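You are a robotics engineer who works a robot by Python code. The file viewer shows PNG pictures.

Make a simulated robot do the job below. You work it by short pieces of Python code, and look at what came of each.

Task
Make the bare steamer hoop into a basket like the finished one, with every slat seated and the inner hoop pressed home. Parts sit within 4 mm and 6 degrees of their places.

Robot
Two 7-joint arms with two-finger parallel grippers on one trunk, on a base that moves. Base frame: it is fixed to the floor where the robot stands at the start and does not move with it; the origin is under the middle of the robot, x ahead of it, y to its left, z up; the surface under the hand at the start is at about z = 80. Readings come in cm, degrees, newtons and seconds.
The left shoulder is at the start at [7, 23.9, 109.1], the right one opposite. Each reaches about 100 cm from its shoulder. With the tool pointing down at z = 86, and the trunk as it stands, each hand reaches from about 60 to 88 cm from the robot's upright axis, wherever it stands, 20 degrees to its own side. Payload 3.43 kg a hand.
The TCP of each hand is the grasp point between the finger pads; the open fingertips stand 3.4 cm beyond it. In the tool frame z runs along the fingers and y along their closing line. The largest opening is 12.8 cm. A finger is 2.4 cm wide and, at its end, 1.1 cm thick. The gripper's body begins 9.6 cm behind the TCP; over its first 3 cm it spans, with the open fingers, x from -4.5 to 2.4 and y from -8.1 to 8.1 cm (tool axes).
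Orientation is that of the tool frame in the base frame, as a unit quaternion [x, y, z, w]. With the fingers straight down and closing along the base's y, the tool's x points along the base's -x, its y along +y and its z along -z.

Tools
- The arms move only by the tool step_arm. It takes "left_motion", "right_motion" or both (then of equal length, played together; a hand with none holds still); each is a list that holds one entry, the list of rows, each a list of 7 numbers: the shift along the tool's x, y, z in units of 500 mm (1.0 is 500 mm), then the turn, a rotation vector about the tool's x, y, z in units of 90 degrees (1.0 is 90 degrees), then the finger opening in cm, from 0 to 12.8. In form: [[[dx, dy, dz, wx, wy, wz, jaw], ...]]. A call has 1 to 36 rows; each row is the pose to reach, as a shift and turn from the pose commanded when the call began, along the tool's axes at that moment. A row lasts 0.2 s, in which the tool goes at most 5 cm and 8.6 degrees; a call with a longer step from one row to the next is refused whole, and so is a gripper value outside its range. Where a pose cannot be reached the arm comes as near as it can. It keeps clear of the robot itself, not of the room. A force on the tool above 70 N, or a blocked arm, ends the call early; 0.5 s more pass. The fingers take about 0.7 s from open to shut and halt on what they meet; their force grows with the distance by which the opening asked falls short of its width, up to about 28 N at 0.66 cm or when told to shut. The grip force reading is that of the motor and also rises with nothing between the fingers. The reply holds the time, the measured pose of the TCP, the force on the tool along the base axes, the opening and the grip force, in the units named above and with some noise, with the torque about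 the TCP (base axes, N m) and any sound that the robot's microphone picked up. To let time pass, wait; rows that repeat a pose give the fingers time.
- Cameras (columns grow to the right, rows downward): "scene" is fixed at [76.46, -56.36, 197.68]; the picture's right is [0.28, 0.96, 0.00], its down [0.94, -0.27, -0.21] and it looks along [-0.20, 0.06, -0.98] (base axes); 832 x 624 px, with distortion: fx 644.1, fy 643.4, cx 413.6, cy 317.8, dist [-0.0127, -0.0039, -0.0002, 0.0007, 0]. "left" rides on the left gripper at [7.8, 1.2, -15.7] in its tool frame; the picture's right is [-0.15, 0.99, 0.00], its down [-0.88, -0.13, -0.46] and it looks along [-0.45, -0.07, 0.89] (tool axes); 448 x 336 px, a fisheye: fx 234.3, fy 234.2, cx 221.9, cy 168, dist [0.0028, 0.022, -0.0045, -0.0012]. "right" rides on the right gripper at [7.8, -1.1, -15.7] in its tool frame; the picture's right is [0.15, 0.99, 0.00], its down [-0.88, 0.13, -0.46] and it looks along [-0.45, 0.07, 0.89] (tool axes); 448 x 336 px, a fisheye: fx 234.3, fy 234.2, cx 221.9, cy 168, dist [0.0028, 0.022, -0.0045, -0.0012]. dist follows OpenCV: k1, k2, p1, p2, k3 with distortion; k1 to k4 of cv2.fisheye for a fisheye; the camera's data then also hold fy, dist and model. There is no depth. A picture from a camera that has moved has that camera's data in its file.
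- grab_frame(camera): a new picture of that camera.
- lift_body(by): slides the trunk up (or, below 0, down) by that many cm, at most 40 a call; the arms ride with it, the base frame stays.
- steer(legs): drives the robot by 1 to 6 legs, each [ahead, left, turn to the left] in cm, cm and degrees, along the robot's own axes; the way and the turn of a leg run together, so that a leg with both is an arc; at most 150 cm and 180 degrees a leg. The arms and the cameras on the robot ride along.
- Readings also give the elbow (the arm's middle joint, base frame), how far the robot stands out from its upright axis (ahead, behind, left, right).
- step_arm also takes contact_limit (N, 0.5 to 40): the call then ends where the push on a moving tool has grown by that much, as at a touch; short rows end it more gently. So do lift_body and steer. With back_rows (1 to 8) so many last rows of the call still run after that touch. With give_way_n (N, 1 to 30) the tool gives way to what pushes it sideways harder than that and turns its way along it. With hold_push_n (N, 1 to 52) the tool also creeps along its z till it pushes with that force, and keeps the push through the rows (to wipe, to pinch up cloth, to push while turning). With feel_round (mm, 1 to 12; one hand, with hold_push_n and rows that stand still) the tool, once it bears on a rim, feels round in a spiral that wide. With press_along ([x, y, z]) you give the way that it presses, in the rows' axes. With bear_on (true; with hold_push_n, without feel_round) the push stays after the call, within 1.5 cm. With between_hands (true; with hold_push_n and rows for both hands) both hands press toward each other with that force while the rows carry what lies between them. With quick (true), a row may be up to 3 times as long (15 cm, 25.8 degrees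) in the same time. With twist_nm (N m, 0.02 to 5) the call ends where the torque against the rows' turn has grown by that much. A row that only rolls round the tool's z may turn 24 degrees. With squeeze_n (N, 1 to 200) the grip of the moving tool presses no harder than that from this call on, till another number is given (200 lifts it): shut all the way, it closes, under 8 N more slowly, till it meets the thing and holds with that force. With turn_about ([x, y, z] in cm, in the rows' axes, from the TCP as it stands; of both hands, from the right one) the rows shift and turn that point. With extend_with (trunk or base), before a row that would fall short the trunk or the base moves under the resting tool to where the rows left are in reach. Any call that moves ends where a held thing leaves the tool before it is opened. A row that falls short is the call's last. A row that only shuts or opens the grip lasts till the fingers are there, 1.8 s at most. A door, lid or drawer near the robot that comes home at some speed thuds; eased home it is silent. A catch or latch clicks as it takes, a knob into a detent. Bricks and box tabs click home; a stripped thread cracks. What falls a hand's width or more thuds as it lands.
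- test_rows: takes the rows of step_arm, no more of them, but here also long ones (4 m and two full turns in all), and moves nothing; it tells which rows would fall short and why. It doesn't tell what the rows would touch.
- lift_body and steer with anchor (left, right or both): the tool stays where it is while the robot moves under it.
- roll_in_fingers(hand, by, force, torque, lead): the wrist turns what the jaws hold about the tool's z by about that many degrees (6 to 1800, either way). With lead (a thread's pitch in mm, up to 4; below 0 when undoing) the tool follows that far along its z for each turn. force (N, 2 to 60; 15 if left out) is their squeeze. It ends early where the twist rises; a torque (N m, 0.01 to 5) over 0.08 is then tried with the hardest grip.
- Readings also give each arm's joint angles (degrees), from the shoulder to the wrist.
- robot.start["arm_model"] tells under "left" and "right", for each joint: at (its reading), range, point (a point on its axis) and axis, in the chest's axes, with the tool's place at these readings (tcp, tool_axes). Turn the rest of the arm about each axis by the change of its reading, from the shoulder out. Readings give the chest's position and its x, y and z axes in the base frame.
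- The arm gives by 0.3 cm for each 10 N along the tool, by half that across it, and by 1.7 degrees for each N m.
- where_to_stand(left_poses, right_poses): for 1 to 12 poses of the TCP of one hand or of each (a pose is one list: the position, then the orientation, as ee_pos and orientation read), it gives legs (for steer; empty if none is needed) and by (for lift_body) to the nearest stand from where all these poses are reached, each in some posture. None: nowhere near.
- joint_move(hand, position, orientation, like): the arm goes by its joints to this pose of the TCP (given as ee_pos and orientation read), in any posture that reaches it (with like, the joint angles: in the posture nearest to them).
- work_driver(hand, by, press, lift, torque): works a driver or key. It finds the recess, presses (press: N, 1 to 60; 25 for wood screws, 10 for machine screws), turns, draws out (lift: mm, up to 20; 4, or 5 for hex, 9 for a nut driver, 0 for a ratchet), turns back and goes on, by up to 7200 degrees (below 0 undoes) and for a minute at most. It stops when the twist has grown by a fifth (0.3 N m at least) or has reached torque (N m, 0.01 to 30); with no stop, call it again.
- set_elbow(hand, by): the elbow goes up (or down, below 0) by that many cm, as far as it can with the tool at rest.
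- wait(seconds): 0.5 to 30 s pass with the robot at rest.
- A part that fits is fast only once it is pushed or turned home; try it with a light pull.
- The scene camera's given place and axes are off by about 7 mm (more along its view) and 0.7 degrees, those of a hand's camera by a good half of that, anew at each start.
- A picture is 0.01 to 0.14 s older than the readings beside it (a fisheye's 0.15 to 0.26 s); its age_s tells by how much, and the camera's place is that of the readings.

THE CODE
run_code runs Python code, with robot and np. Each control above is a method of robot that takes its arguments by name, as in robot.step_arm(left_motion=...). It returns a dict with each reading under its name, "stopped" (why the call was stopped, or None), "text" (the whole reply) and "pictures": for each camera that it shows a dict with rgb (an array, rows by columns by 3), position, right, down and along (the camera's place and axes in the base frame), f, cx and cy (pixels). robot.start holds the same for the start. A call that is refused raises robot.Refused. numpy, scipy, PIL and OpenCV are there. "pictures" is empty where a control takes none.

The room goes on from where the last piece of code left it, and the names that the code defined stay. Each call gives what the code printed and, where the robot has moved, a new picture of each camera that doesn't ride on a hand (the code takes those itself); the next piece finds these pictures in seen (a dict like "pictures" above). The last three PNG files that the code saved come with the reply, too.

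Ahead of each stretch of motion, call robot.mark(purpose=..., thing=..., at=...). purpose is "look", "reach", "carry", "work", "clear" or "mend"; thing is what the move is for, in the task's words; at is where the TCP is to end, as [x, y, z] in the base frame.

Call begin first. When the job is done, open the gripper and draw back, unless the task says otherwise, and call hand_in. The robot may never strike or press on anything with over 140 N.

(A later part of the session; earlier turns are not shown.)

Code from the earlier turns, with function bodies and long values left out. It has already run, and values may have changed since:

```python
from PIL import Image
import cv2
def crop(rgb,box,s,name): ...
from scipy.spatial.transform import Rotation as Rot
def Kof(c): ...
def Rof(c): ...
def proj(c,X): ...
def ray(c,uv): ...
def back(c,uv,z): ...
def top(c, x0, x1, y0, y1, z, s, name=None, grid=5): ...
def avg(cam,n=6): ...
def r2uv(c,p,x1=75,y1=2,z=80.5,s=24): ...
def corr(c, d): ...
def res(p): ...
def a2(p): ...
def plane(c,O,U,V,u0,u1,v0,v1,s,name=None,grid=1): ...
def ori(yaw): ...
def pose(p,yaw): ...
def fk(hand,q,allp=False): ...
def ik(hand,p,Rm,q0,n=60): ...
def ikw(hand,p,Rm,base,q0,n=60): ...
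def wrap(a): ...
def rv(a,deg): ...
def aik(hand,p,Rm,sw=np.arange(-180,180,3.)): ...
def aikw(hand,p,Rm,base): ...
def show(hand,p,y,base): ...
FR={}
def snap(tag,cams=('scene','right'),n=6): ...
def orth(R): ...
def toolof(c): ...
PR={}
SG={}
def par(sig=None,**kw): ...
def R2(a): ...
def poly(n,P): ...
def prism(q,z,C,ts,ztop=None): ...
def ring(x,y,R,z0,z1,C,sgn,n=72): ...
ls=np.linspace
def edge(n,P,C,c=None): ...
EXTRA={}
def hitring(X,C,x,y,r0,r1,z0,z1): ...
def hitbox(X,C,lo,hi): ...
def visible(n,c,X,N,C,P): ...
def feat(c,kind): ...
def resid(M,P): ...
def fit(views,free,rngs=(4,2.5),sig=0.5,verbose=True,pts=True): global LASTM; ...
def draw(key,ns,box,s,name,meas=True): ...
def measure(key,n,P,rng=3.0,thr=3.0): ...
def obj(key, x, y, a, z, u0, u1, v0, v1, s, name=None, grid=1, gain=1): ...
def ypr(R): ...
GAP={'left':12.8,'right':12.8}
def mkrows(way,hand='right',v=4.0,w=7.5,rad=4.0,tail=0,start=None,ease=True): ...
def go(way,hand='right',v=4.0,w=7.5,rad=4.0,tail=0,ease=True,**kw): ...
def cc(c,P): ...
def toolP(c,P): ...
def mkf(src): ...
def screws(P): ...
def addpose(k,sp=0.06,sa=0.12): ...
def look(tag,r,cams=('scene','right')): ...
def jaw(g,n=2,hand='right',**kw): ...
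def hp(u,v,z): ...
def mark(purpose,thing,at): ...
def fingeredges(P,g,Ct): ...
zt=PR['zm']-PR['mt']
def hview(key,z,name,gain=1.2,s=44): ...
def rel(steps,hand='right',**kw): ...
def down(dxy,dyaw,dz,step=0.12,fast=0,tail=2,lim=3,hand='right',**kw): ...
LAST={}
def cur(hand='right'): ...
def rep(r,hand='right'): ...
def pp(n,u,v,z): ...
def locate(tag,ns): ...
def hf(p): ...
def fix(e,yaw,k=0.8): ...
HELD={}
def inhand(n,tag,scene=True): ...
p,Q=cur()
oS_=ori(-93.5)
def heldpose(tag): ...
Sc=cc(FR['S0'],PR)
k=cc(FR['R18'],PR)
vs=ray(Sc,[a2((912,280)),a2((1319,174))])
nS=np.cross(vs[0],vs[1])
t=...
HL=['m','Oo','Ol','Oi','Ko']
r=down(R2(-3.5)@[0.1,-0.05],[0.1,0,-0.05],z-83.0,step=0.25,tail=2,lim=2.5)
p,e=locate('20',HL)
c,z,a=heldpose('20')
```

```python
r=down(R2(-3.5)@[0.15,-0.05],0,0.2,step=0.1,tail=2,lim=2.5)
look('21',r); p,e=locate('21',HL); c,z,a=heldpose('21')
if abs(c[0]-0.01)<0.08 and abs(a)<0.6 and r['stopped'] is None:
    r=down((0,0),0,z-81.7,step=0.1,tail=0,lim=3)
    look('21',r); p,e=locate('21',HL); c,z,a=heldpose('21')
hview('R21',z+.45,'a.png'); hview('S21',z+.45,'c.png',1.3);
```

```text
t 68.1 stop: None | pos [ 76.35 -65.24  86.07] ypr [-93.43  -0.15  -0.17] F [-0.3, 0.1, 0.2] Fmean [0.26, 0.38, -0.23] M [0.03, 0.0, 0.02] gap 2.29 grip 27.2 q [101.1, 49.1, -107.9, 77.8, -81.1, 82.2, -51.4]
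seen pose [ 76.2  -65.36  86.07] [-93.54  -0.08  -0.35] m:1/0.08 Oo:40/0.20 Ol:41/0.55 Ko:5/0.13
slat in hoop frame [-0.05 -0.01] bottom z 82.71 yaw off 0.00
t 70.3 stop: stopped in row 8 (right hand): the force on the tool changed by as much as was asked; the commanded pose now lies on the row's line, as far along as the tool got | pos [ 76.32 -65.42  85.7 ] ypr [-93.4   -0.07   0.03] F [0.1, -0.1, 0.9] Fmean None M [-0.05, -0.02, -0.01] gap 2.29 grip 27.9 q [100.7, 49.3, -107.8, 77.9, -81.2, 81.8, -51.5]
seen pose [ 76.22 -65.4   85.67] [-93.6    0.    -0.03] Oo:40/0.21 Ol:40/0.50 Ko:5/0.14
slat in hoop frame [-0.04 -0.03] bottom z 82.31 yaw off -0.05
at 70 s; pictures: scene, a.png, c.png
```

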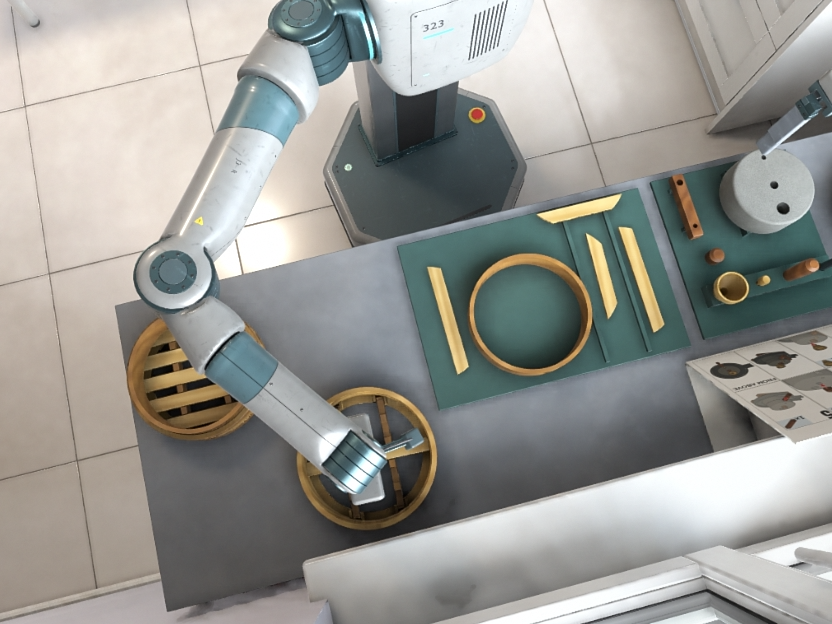

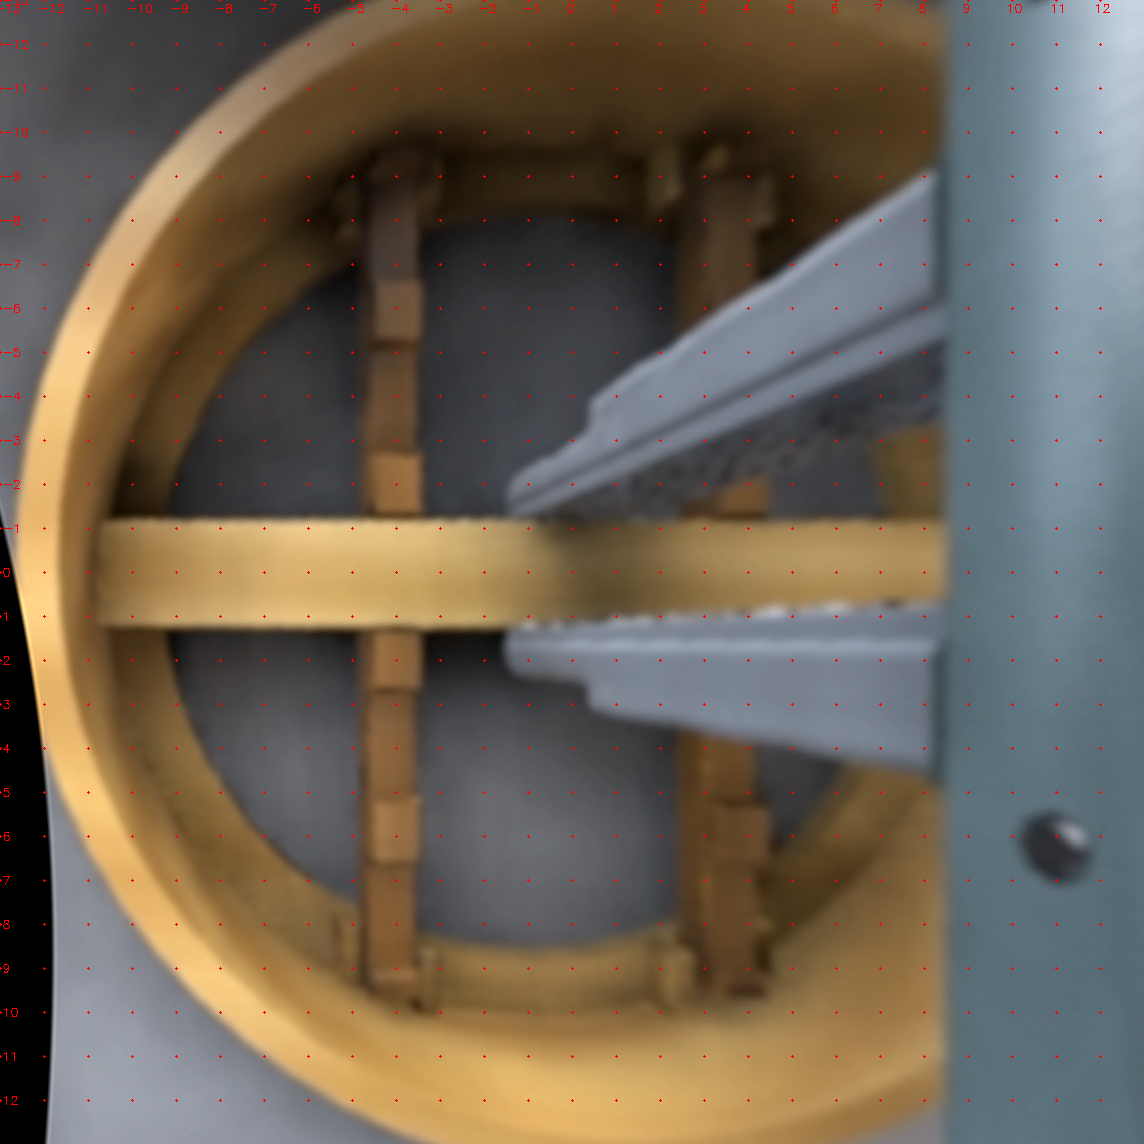

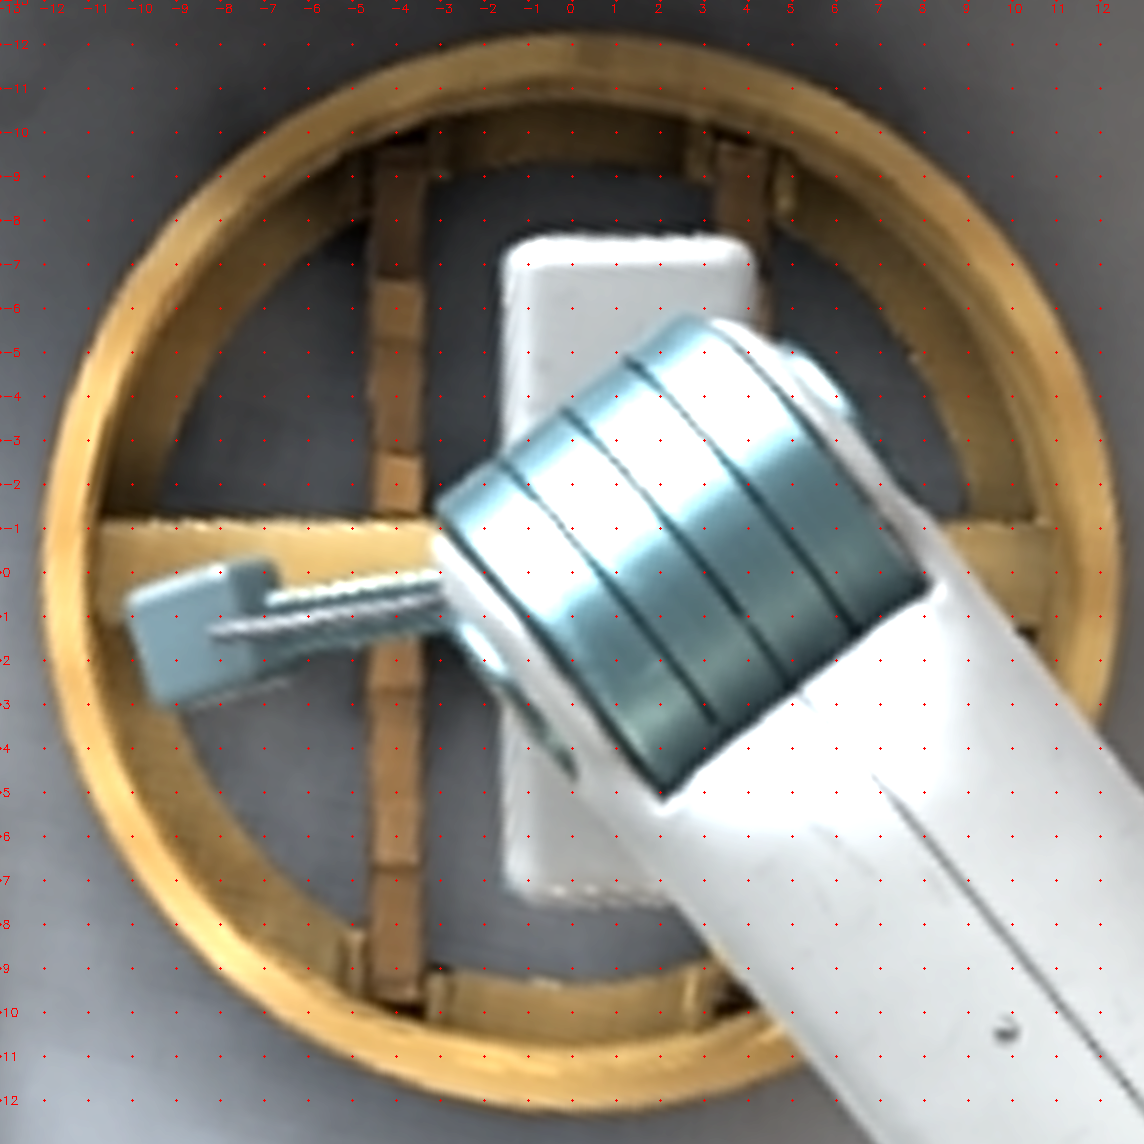

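```python
par(0.3,b1u=0,b1v=-4,b2u=0,b2v=4,b1a=0,b2a=0); par(0.5,zn=82.2,zT=82.65); par(0.2,nw=1.35); par(0.03,bw2=0.58)
def bear(i,kind):
    def e(P,C,c):
        R=R2(P['Oa']+P['b%da'%i]); o=np.array([P['Ox'],P['Oy']])+R2(P['Oa'])@[P['b%du'%i],P['b%dv'%i]]
        Cl=R.T@(C[:2]-o); X=[];N=[]; s=-np.sign(Cl[1])
        if kind=='s':
            for u in (-6.2,-5.8,-2.2,-1.8,1.8,2.2,5.8,6.2): X.append([u,s*P['bw2'],P['zT']]); N.append([0,s])
            for u in (-4.4,-4,-3.6,3.6,4,4.4): X.append([u,s*P['bw2'],P['zn']]); N.append([0,s])
            for u in (-6,-5,-4,-3,3,4,5,6): X.append([u,-s*P['bw2'],P['zl']]); N.append([0,-s])
        X=np.array(X,float);N=np.array(N,float)@R.T; X[:,:2]=X[:,:2]@R.T+o
        return X,np.c_[N,np.zeros(len(N))],np.c_[-N[:,1],N[:,0],np.zeros(len(N))]
    return e
par(0.1,zl=80.85)
for i in (1,2): EXTRA['b%d'%i]=bear(i,'s')
fit({k:['b1','b2'] for k in ('S15','R18','R19','R20','R21')}|{k:['b1'] for k in ('R12','R13','R14')},['b1v','b2v','b1a','b2a','zn','zT','zl','bw2'],rngs=(3,2),pts=False)
crop(FR['R21']['rgb'],(130,50,330,225),6,'a.png'); crop(FR['R20']['rgb'],(130,50,330,225),6,'b.png')
```

```text
b1v=-4.07(0.02)  b2v=3.92(0.01)  b1a=0.16(0.11)  b2a=-0.21(0.07)  zn=82.03(0.07)  zT=82.51(0.06)  zl=80.75(0.06)  bw2=0.52(0.01)
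S15 b1:22/0.14 b2:22/0.10
R18 b1:4/0.26 b2:22/0.49
R19 b1:4/0.11 b2:22/0.36
R20 b1:4/0.26 b2:22/0.33
R21 b1:4/0.24 b2:22/0.22
R12 b1:21/0.18
R13 b1:16/0.20
R14 b1:13/0.15
at 70 s; pictures: a.png, b.png
```

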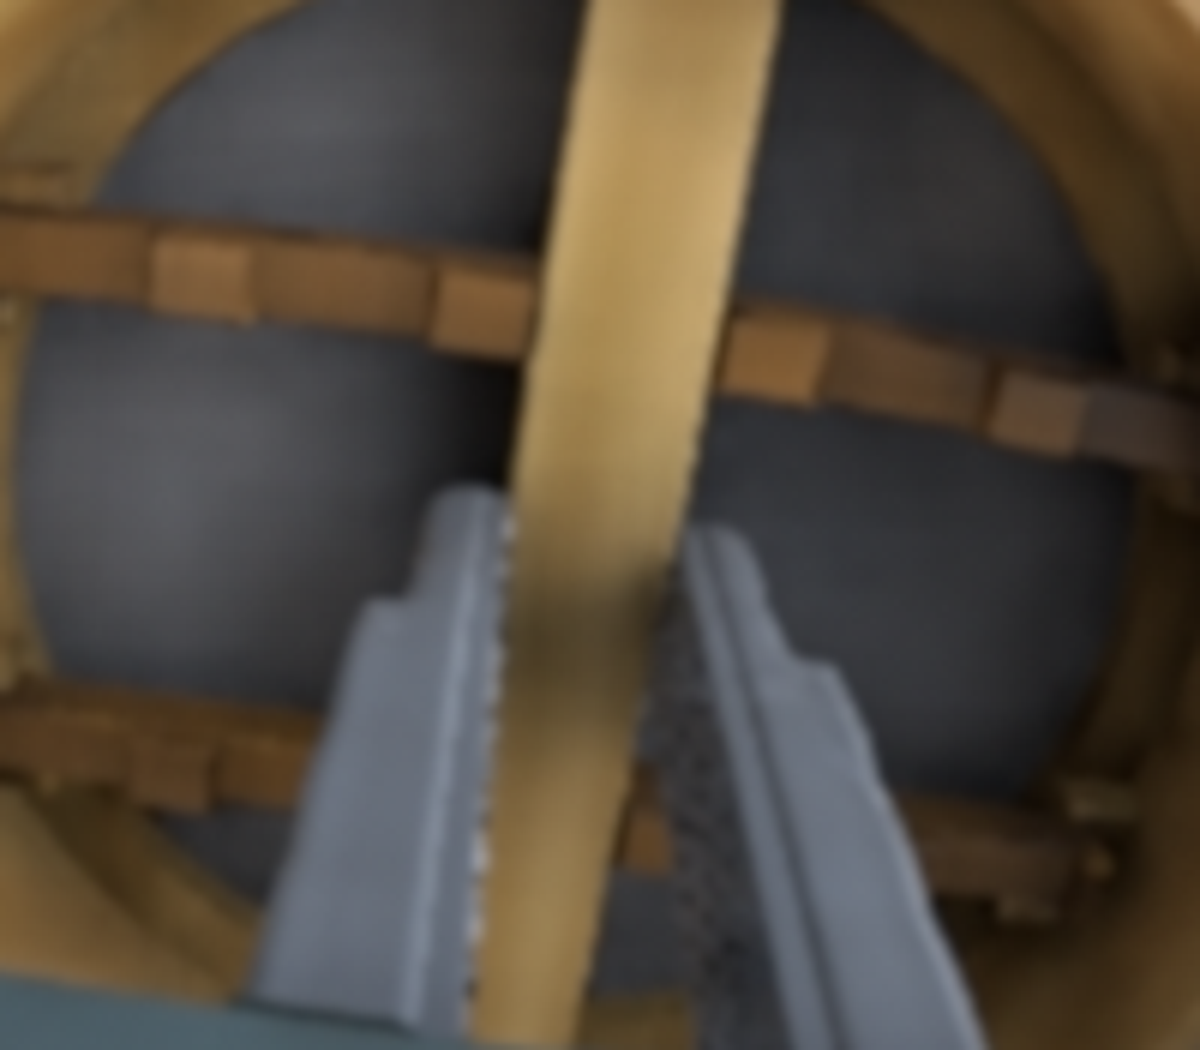

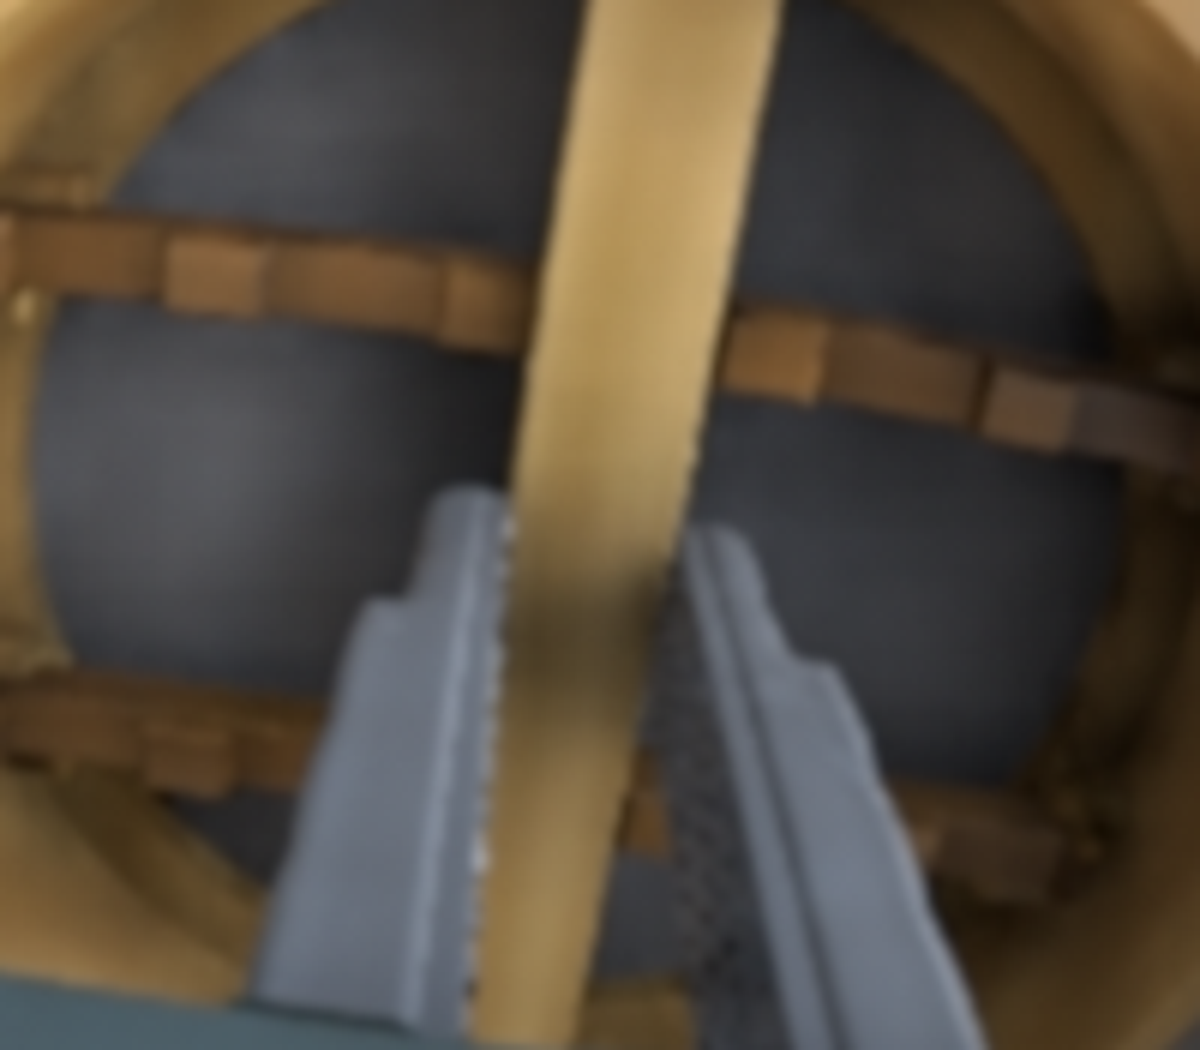

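```python
def leave_and_reach(old,n,name,yaw,gz=84.3,op=3.7,zc=92,u=0,rel_gap=3.0):
    p,Q=cur(); mark("clear",old,[p[0],p[1],zc])
    r=jaw(rel_gap,1)
    g=pp(n,u,0,gz); o=ori(yaw); mark("reach",name,g)
    way=[([p[0],p[1],89.5],Q,rel_gap),([p[0]-.3,p[1],zc],Q,rel_gap),([g[0],g[1],zc],o,op),([g[0],g[1],gz+1.6],o,op)]
    t=robot.test_rows(right_motion=[mkrows(way,rad=2)])['text']; print(t); assert t.startswith('every row')
    return go(way,v=3.6,rad=2,tail=2),g
r,g=leave_and_reach("long middle slat",'E',"first medium slat",PR['Ea'])
look('22',r)
p,e=locate('22',['m','E','Io','Ii','Oo']); print(g)
obj('R22',g[0],g[1],PR['Ea'],81.3,-13,13,-8,8,44,'a.png'); hview('S22',zt+2.5,'c.png',1.2);
```

```text
t 70.9 stop: None | pos [ 76.31 -65.39  85.7 ] ypr [-93.45   0.01  -0.02] F [0.5, 0.5, 0.6] Fmean [0.11, 0.0, -0.18] M [0.02, 0.01, -0.01] gap 3.01 grip 0.1 q [100.7, 49.2, -107.8, 77.8, -81.2, 81.9, -51.5]
every row is in reach
t 75.1 stop: None | pos [ 56.24 -44.79  85.89] ypr [-0.81  0.07 -0.13] F [-0.8, 0.0, -0.7] Fmean [0.15, 0.22, -0.18] M [0.02, -0.01, 0.06] gap 3.59 grip 0.0 q [100.4, 42.4, -102.4, 120.0, -86.1, 81.7, -94.6]
seen pose [ 56.21 -44.8   86.13] [-0.71  0.1  -0.27] m:17/0.37 E:20/0.15 Io:33/0.51 Ii:35/0.24 Oo:12/0.38
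[ 56.12 -44.94  84.3 ]
at 75 s; pictures: scene, a.png, c.png
```

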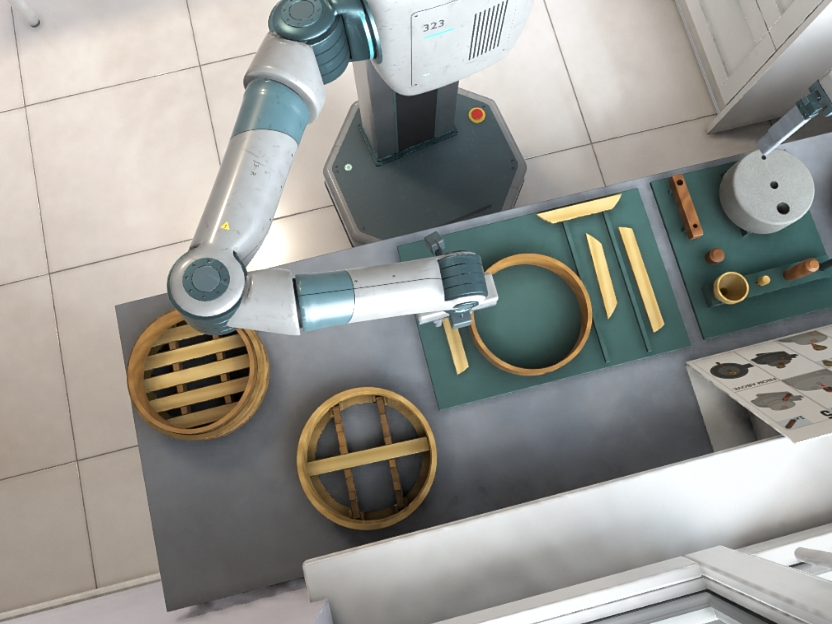

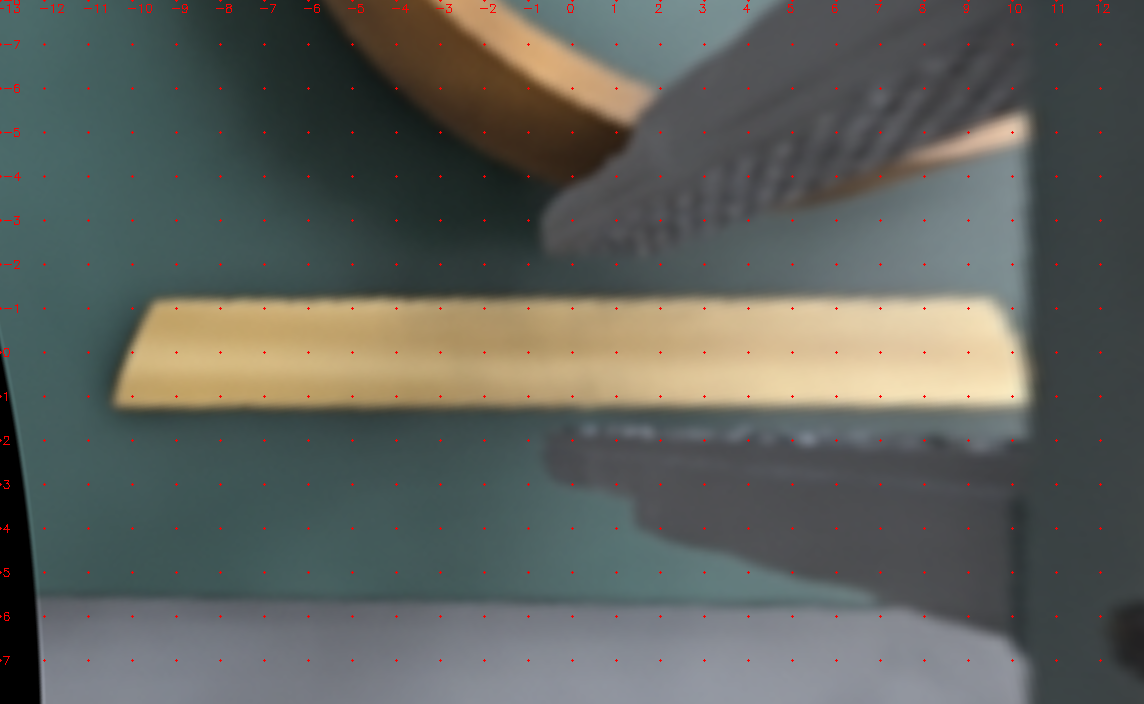

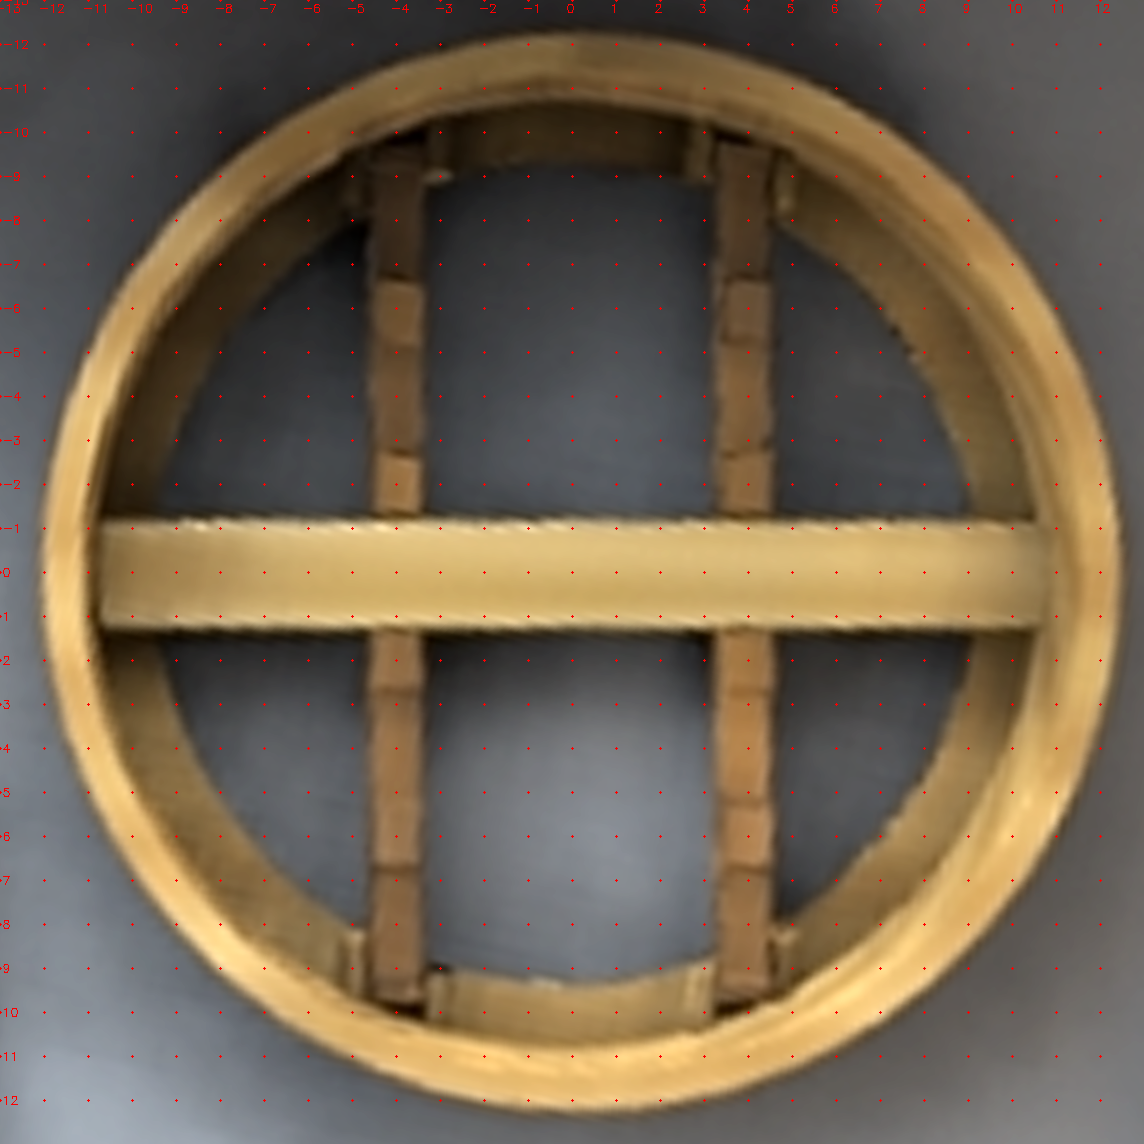

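```python
GAP['right']=3.2
pc,_=cur()
r=down((g[:2]-p[:2])+[0,-0.06],fix(e,PR['Ea'],0.5),pc[2]-83.9,step=0.1,fast=1.2,tail=0,lim=2.5)
assert abs(cur()[0][2]-84.27)<0.15
r=jaw(0)
look('23',r); p,e=locate('23',['m','Io','Ii','Oo']); inhand('E','23')
assert 2.1<r['right_finger_gap']<2.7
def carry(name,u,uf,zc=92.5):
    mark("carry",name,hp(uf,0,85.65))
    p,Q=cur(); t=hp(u,0,89.8)-oS_.apply(HELD['t'])*[1,1,0]+[0.1,0.08,0]
    way=[([p[0],p[1],89.3],Q,0),([p[0],p[1],zc],Q,0),([t[0],t[1],zc],oS_,0),(t,oS_,0)]
    s=robot.test_rows(right_motion=[mkrows(way,v=3.4,w=7,rad=2.5)])['text']; assert s.startswith('every row'),s
    return go(way,v=3.4,w=7,rad=2.5,tail=2)
def check(tag,pics=True):
    global p,e,c,z,a
    look(tag,LAST['r']); p,e=locate(tag,HL); c,z,a=heldpose(tag)
    if pics: hview('R'+tag,z+.45,'a.png'); hview('S'+tag,z+.45,'c.png',1.3)
r=carry("first medium slat",3.2,4); check('24')
```

```text
t 77.9 stop: stopped in row 11 (right hand): the force on the tool changed by as much as was asked; the commanded pose now lies on the row's line, as far along as the tool got | pos [ 56.15 -45.07  84.2 ] ypr [-0.76 -0.05  0.25] F [-0.3, 0.0, 0.1] Fmean None M [0.02, -0.03, -0.01] gap 3.2 grip 0.1 q [98.6, 43.0, -102.9, 120.5, -88.3, 80.5, -94.4]
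t 78.7 stop: None | pos [ 56.25 -45.07  84.18] ypr [-0.78  0.1   0.2 ] F [-0.4, -0.5, 2.4] Fmean [-0.24, -0.1, 0.8] M [0.01, 0.08, 0.01] gap 2.28 grip 28.2 q [98.6, 43.0, -102.9, 120.3, -88.2, 80.5, -94.6]
seen pose [ 56.16 -45.1   84.32] [-0.76  0.08  0.07] m:14/0.27 Io:28/0.44 Ii:33/0.22 Oo:9/0.29
Ex=56.13(0.03)  Ey=-45.10(0.02)  Ea=-0.77(0.19)
R23 E:15/0.13
in tool [ 0.02 -0.    3.44] yaw off -0.008839156865306563
t 82.9 stop: None | pos [ 79.5  -65.58  89.75] ypr [-93.51  -0.09  -0.1 ] F [-0.1, -0.2, -0.7] Fmean [-0.06, 0.22, -0.66] M [-0.01, 0.02, -0.03] gap 2.28 grip 28.4 q [102.3, 45.2, -105.9, 68.3, -79.6, 86.5, -56.7]
seen pose [ 79.37 -65.69  89.98] [-93.64   0.    -0.31] m:2/0.25 Oo:44/0.19 Ol:37/0.52 Ko:12/0.27
slat in hoop frame [ 3.13 -0.01] bottom z 86.54 yaw off -0.15
at 83 s; pictures: scene, a.png, c.png
```

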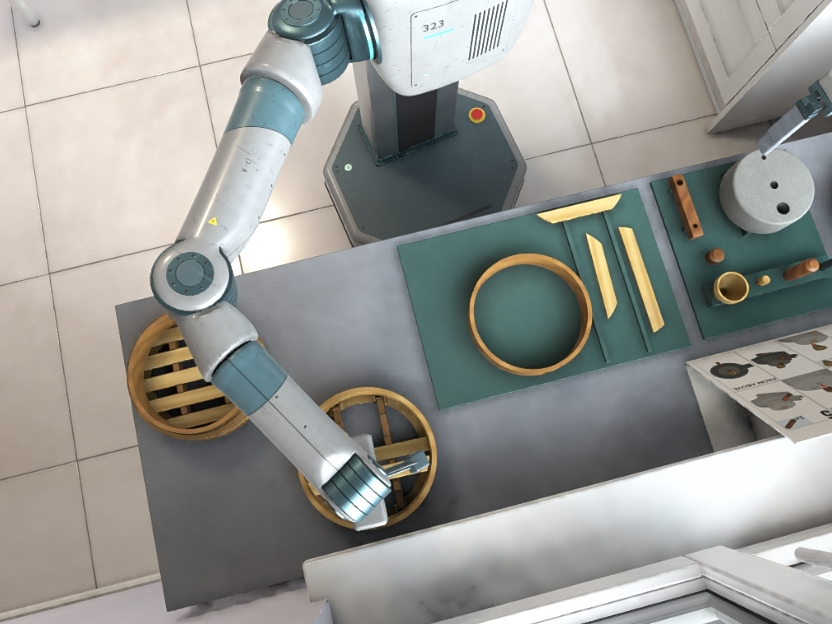

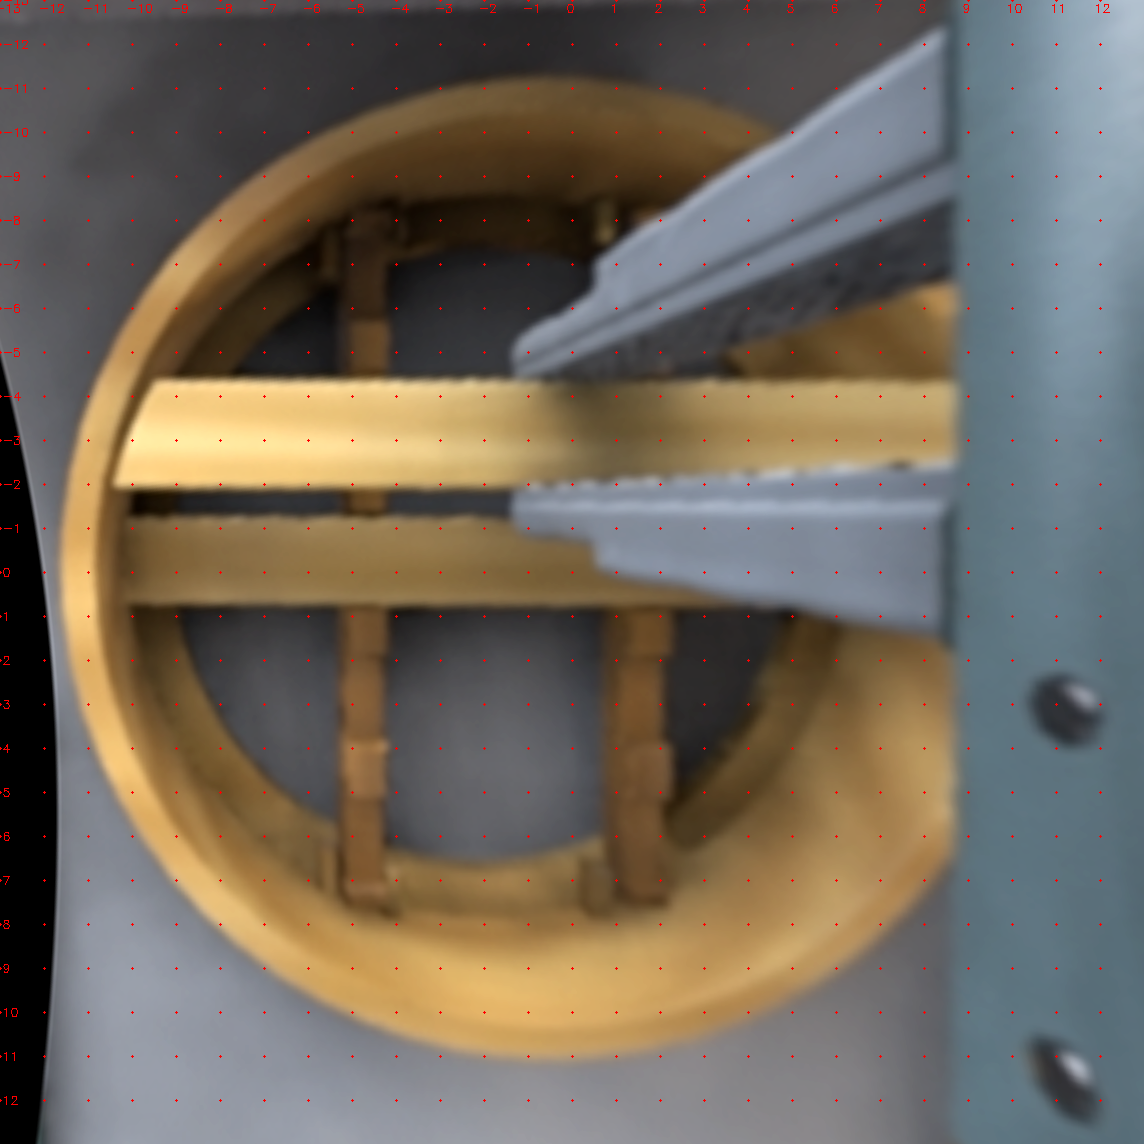

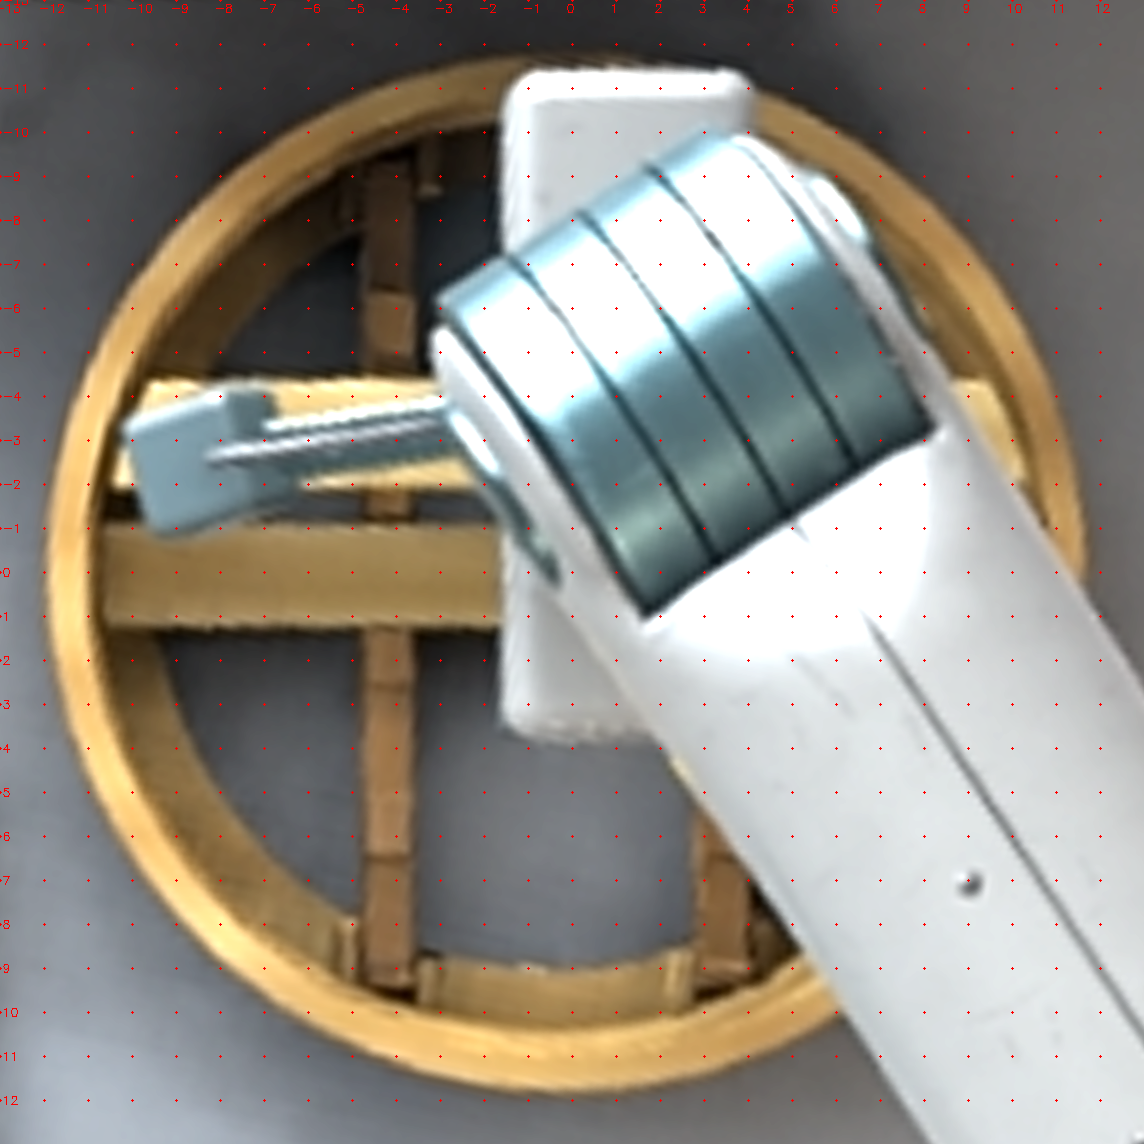

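```python
def slant(uf,zend=86.45,vf=0):
    pc,_=cur(); dz=pc[2]-zend; n=int(np.ceil(dz/0.35)); steps=[]
    for i in range(1,n+1):
        s=i/n; k=min(1,i/2); f=np.clip((s-.2)/.7,0,1); f=f*f*(3-2*f)
        d=R2(PR['Oa'])@[(uf-c[0])*f,(vf-c[1])*k]
        steps.append(([d[0],d[1],-dz*s],np.array([-e[2]*.4,-e[1]*.4,-a*.8])*k,0))
    return rel(steps+[steps[-1]]*2,contact_limit=2.5)
def seat(uf,tag):
    du,dv=uf-c[0],-c[1]
    if abs(du)>0.07 or abs(a)>0.45:
        r=down(R2(PR['Oa'])@[du,dv*.8],-a*.7,0.2,step=0.1,tail=2,lim=2.5); check(tag,False)
        du,dv=uf-c[0],-c[1]
        if r['stopped'] or abs(du)>0.1 or abs(a)>0.6: check(tag); return r
    r=down(R2(PR['Oa'])@[du*.7,dv*.5],-a*.4,cur()[0][2]-85.15,step=0.1,tail=0,lim=3); check(tag); return r
r=slant(3.97); check('25',r['stopped'] is not None)
if r['stopped'] is None: r=seat(3.98,'26')
```

```text
t 85.7 stop: None | pos [ 80.33 -65.69  86.56] ypr [-93.46  -0.1    0.34] F [-0.7, 0.5, -0.2] Fmean [-0.11, -0.04, -0.42] M [-0.03, -0.02, 0.0] gap 2.28 grip 28.5 q [99.1, 44.5, -105.7, 66.4, -80.2, 83.7, -57.9]
seen pose [ 80.13 -65.73  86.59] [-93.52  -0.06   0.2 ] Oo:37/0.26 Ol:34/0.69 Ko:8/0.22
slat in hoop frame [3.89 0.03] bottom z 83.15 yaw off -0.03
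t 86.7 stop: None | pos [ 80.35 -65.57  86.26] ypr [-93.45  -0.14   0.31] F [0.1, -0.4, -0.8] Fmean [-0.61, 0.09, -0.7] M [-0.01, -0.02, -0.04] gap 2.28 grip 28.0 q [98.9, 44.4, -105.7, 66.2, -80.2, 83.5, -58.0]
seen pose [ 80.19 -65.69  86.4 ] [-93.55  -0.07   0.02] Oo:37/0.27 Ol:36/0.53 Ko:8/0.23
slat in hoop frame [3.95 0.06] bottom z 82.97 yaw off -0.06
t 89.5 stop: stopped in row 12 (right hand): the force on the tool changed by as much as was asked; the commanded pose now lies on the row's line, as far along as the tool got | pos [ 80.38 -65.63  85.59] ypr [-93.46  -0.1    0.23] F [0.4, 0.1, 0.7] Fmean None M [-0.02, 0.0, 0.01] gap 2.28 grip 28.0 q [98.3, 44.4, -105.7, 66.0, -80.5, 83.0, -58.2]
seen pose [ 80.28 -65.72  85.67] [-93.52  -0.03   0.06] Oo:36/0.23 Ol:34/0.64 Ko:8/0.25
slat in hoop frame [4.04 0.03] bottom z 82.24 yaw off -0.02
at 90 s; pictures: scene, a.png, c.png
```

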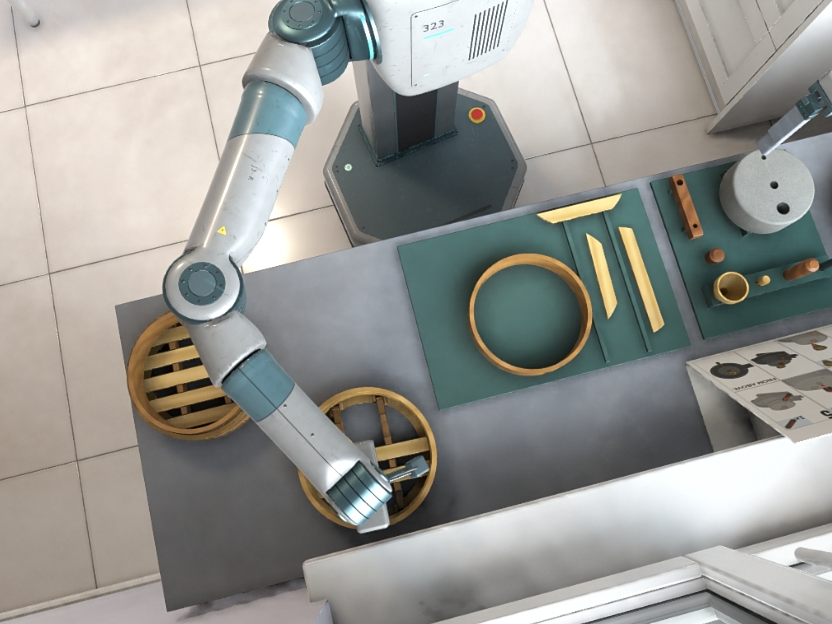

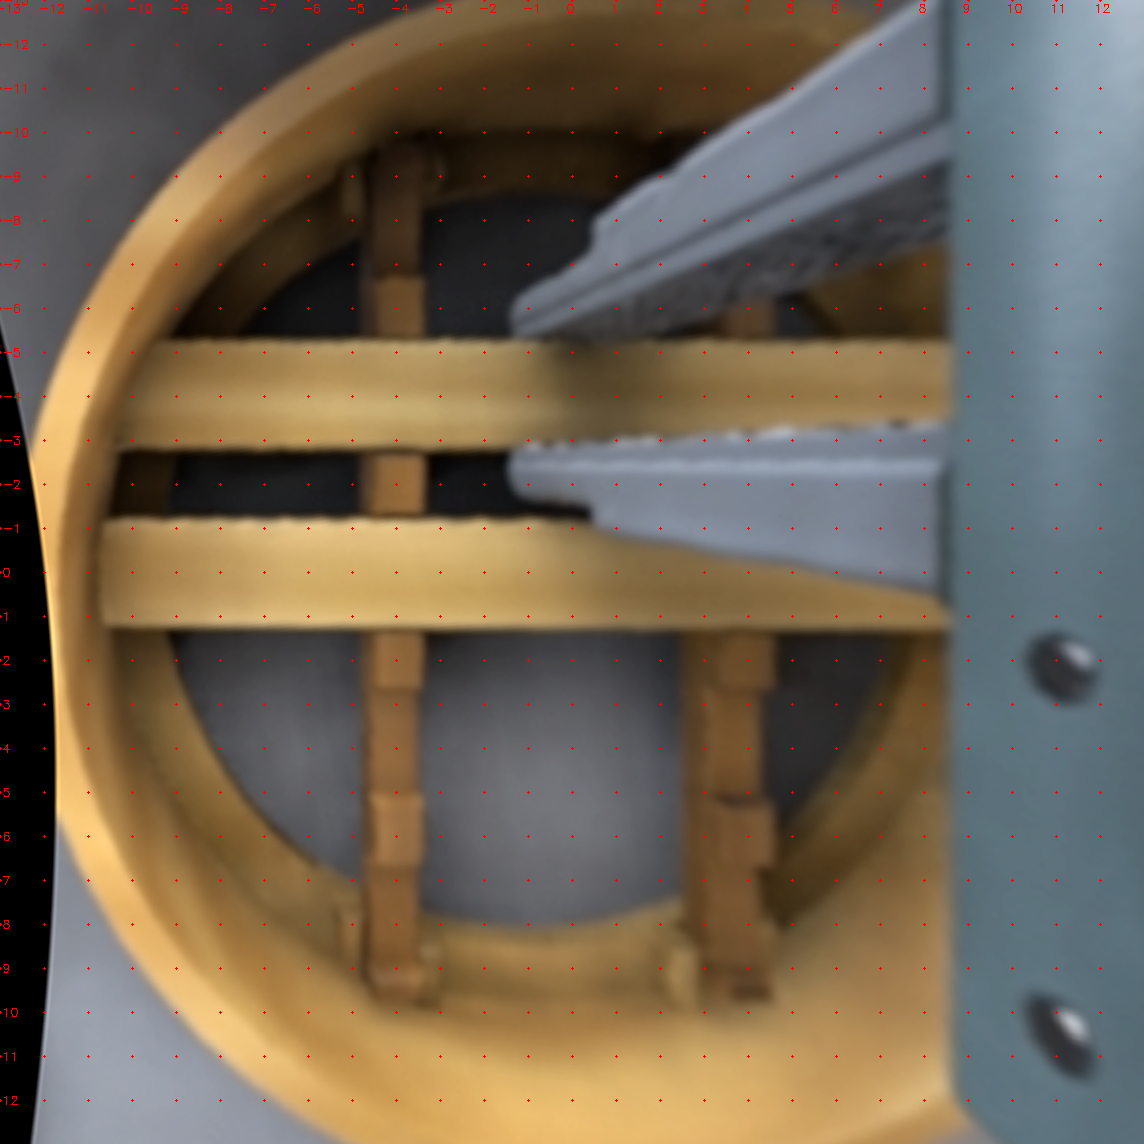

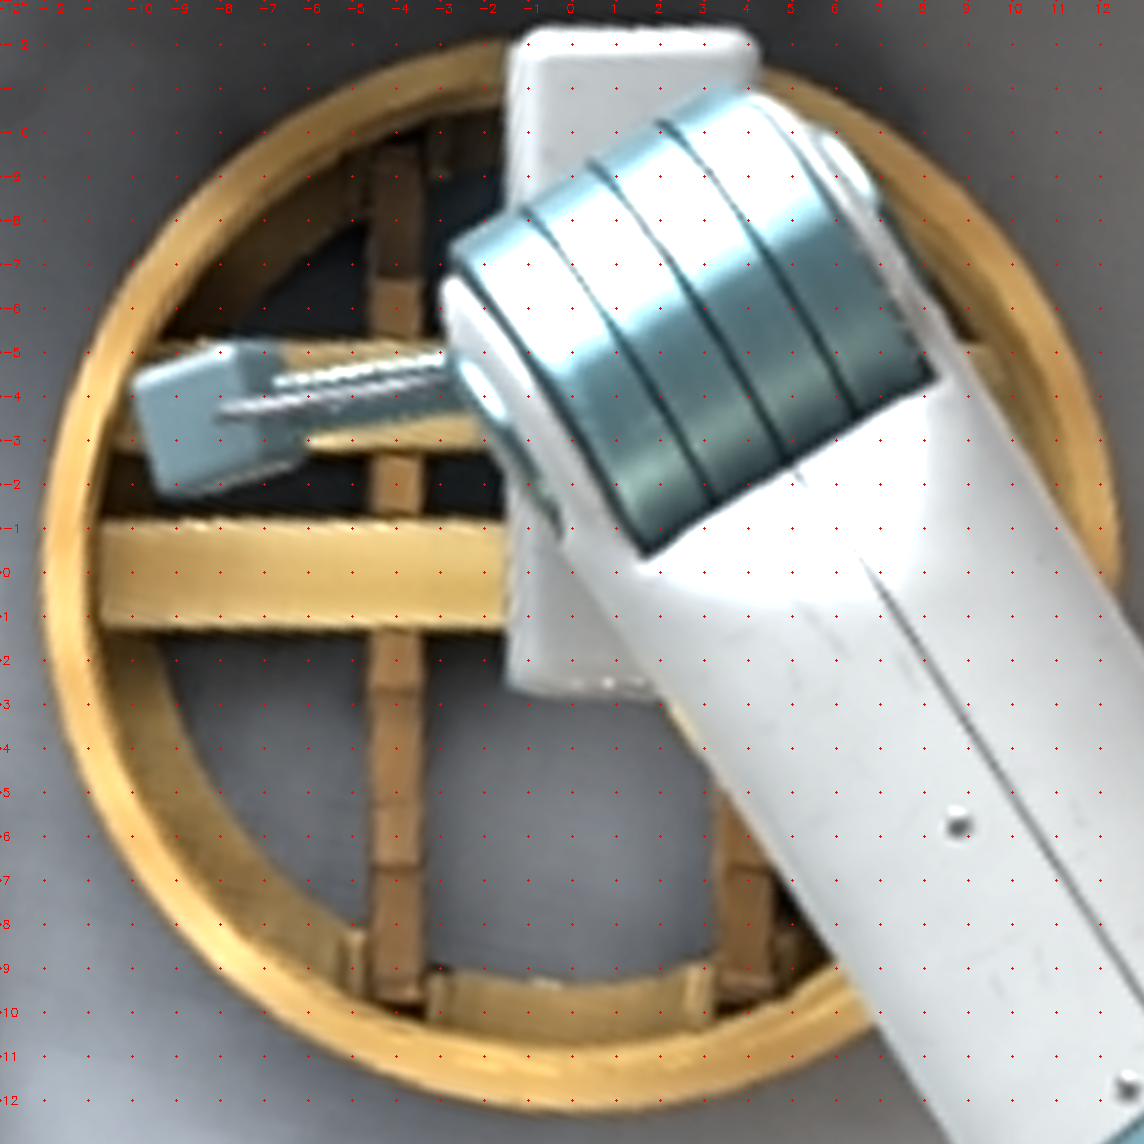

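```python
ims=[]
for key in ('R18','R21','R26'):
    k=cc(FR[key],PR); im=np.array(Image.fromarray(FR[key]['rgb']).crop((320,0,448,336)).resize((384,1008),Image.BICUBIC))
    for zz,col in ((90,(0,0,255)),(92,(0,200,0)),(94,(255,0,0))):
        A,B=back(Sc,[a2((912,280)),a2((1319,174))],zz)
        for q in proj(k,A+ls(0,1.3,40)[:,None]*(B-A)): cv2.circle(im,(int((q[0]-320+.5)*3),int((q[1]+.5)*3)),1,col,-1)
    ims.append(im)
Image.fromarray(np.hstack(ims)).save('a.png')
crop(FR['S22']['rgb'],(295,505,455,600),8,'b.png')
```

```text
at 90 s; pictures: a.png, b.png
```

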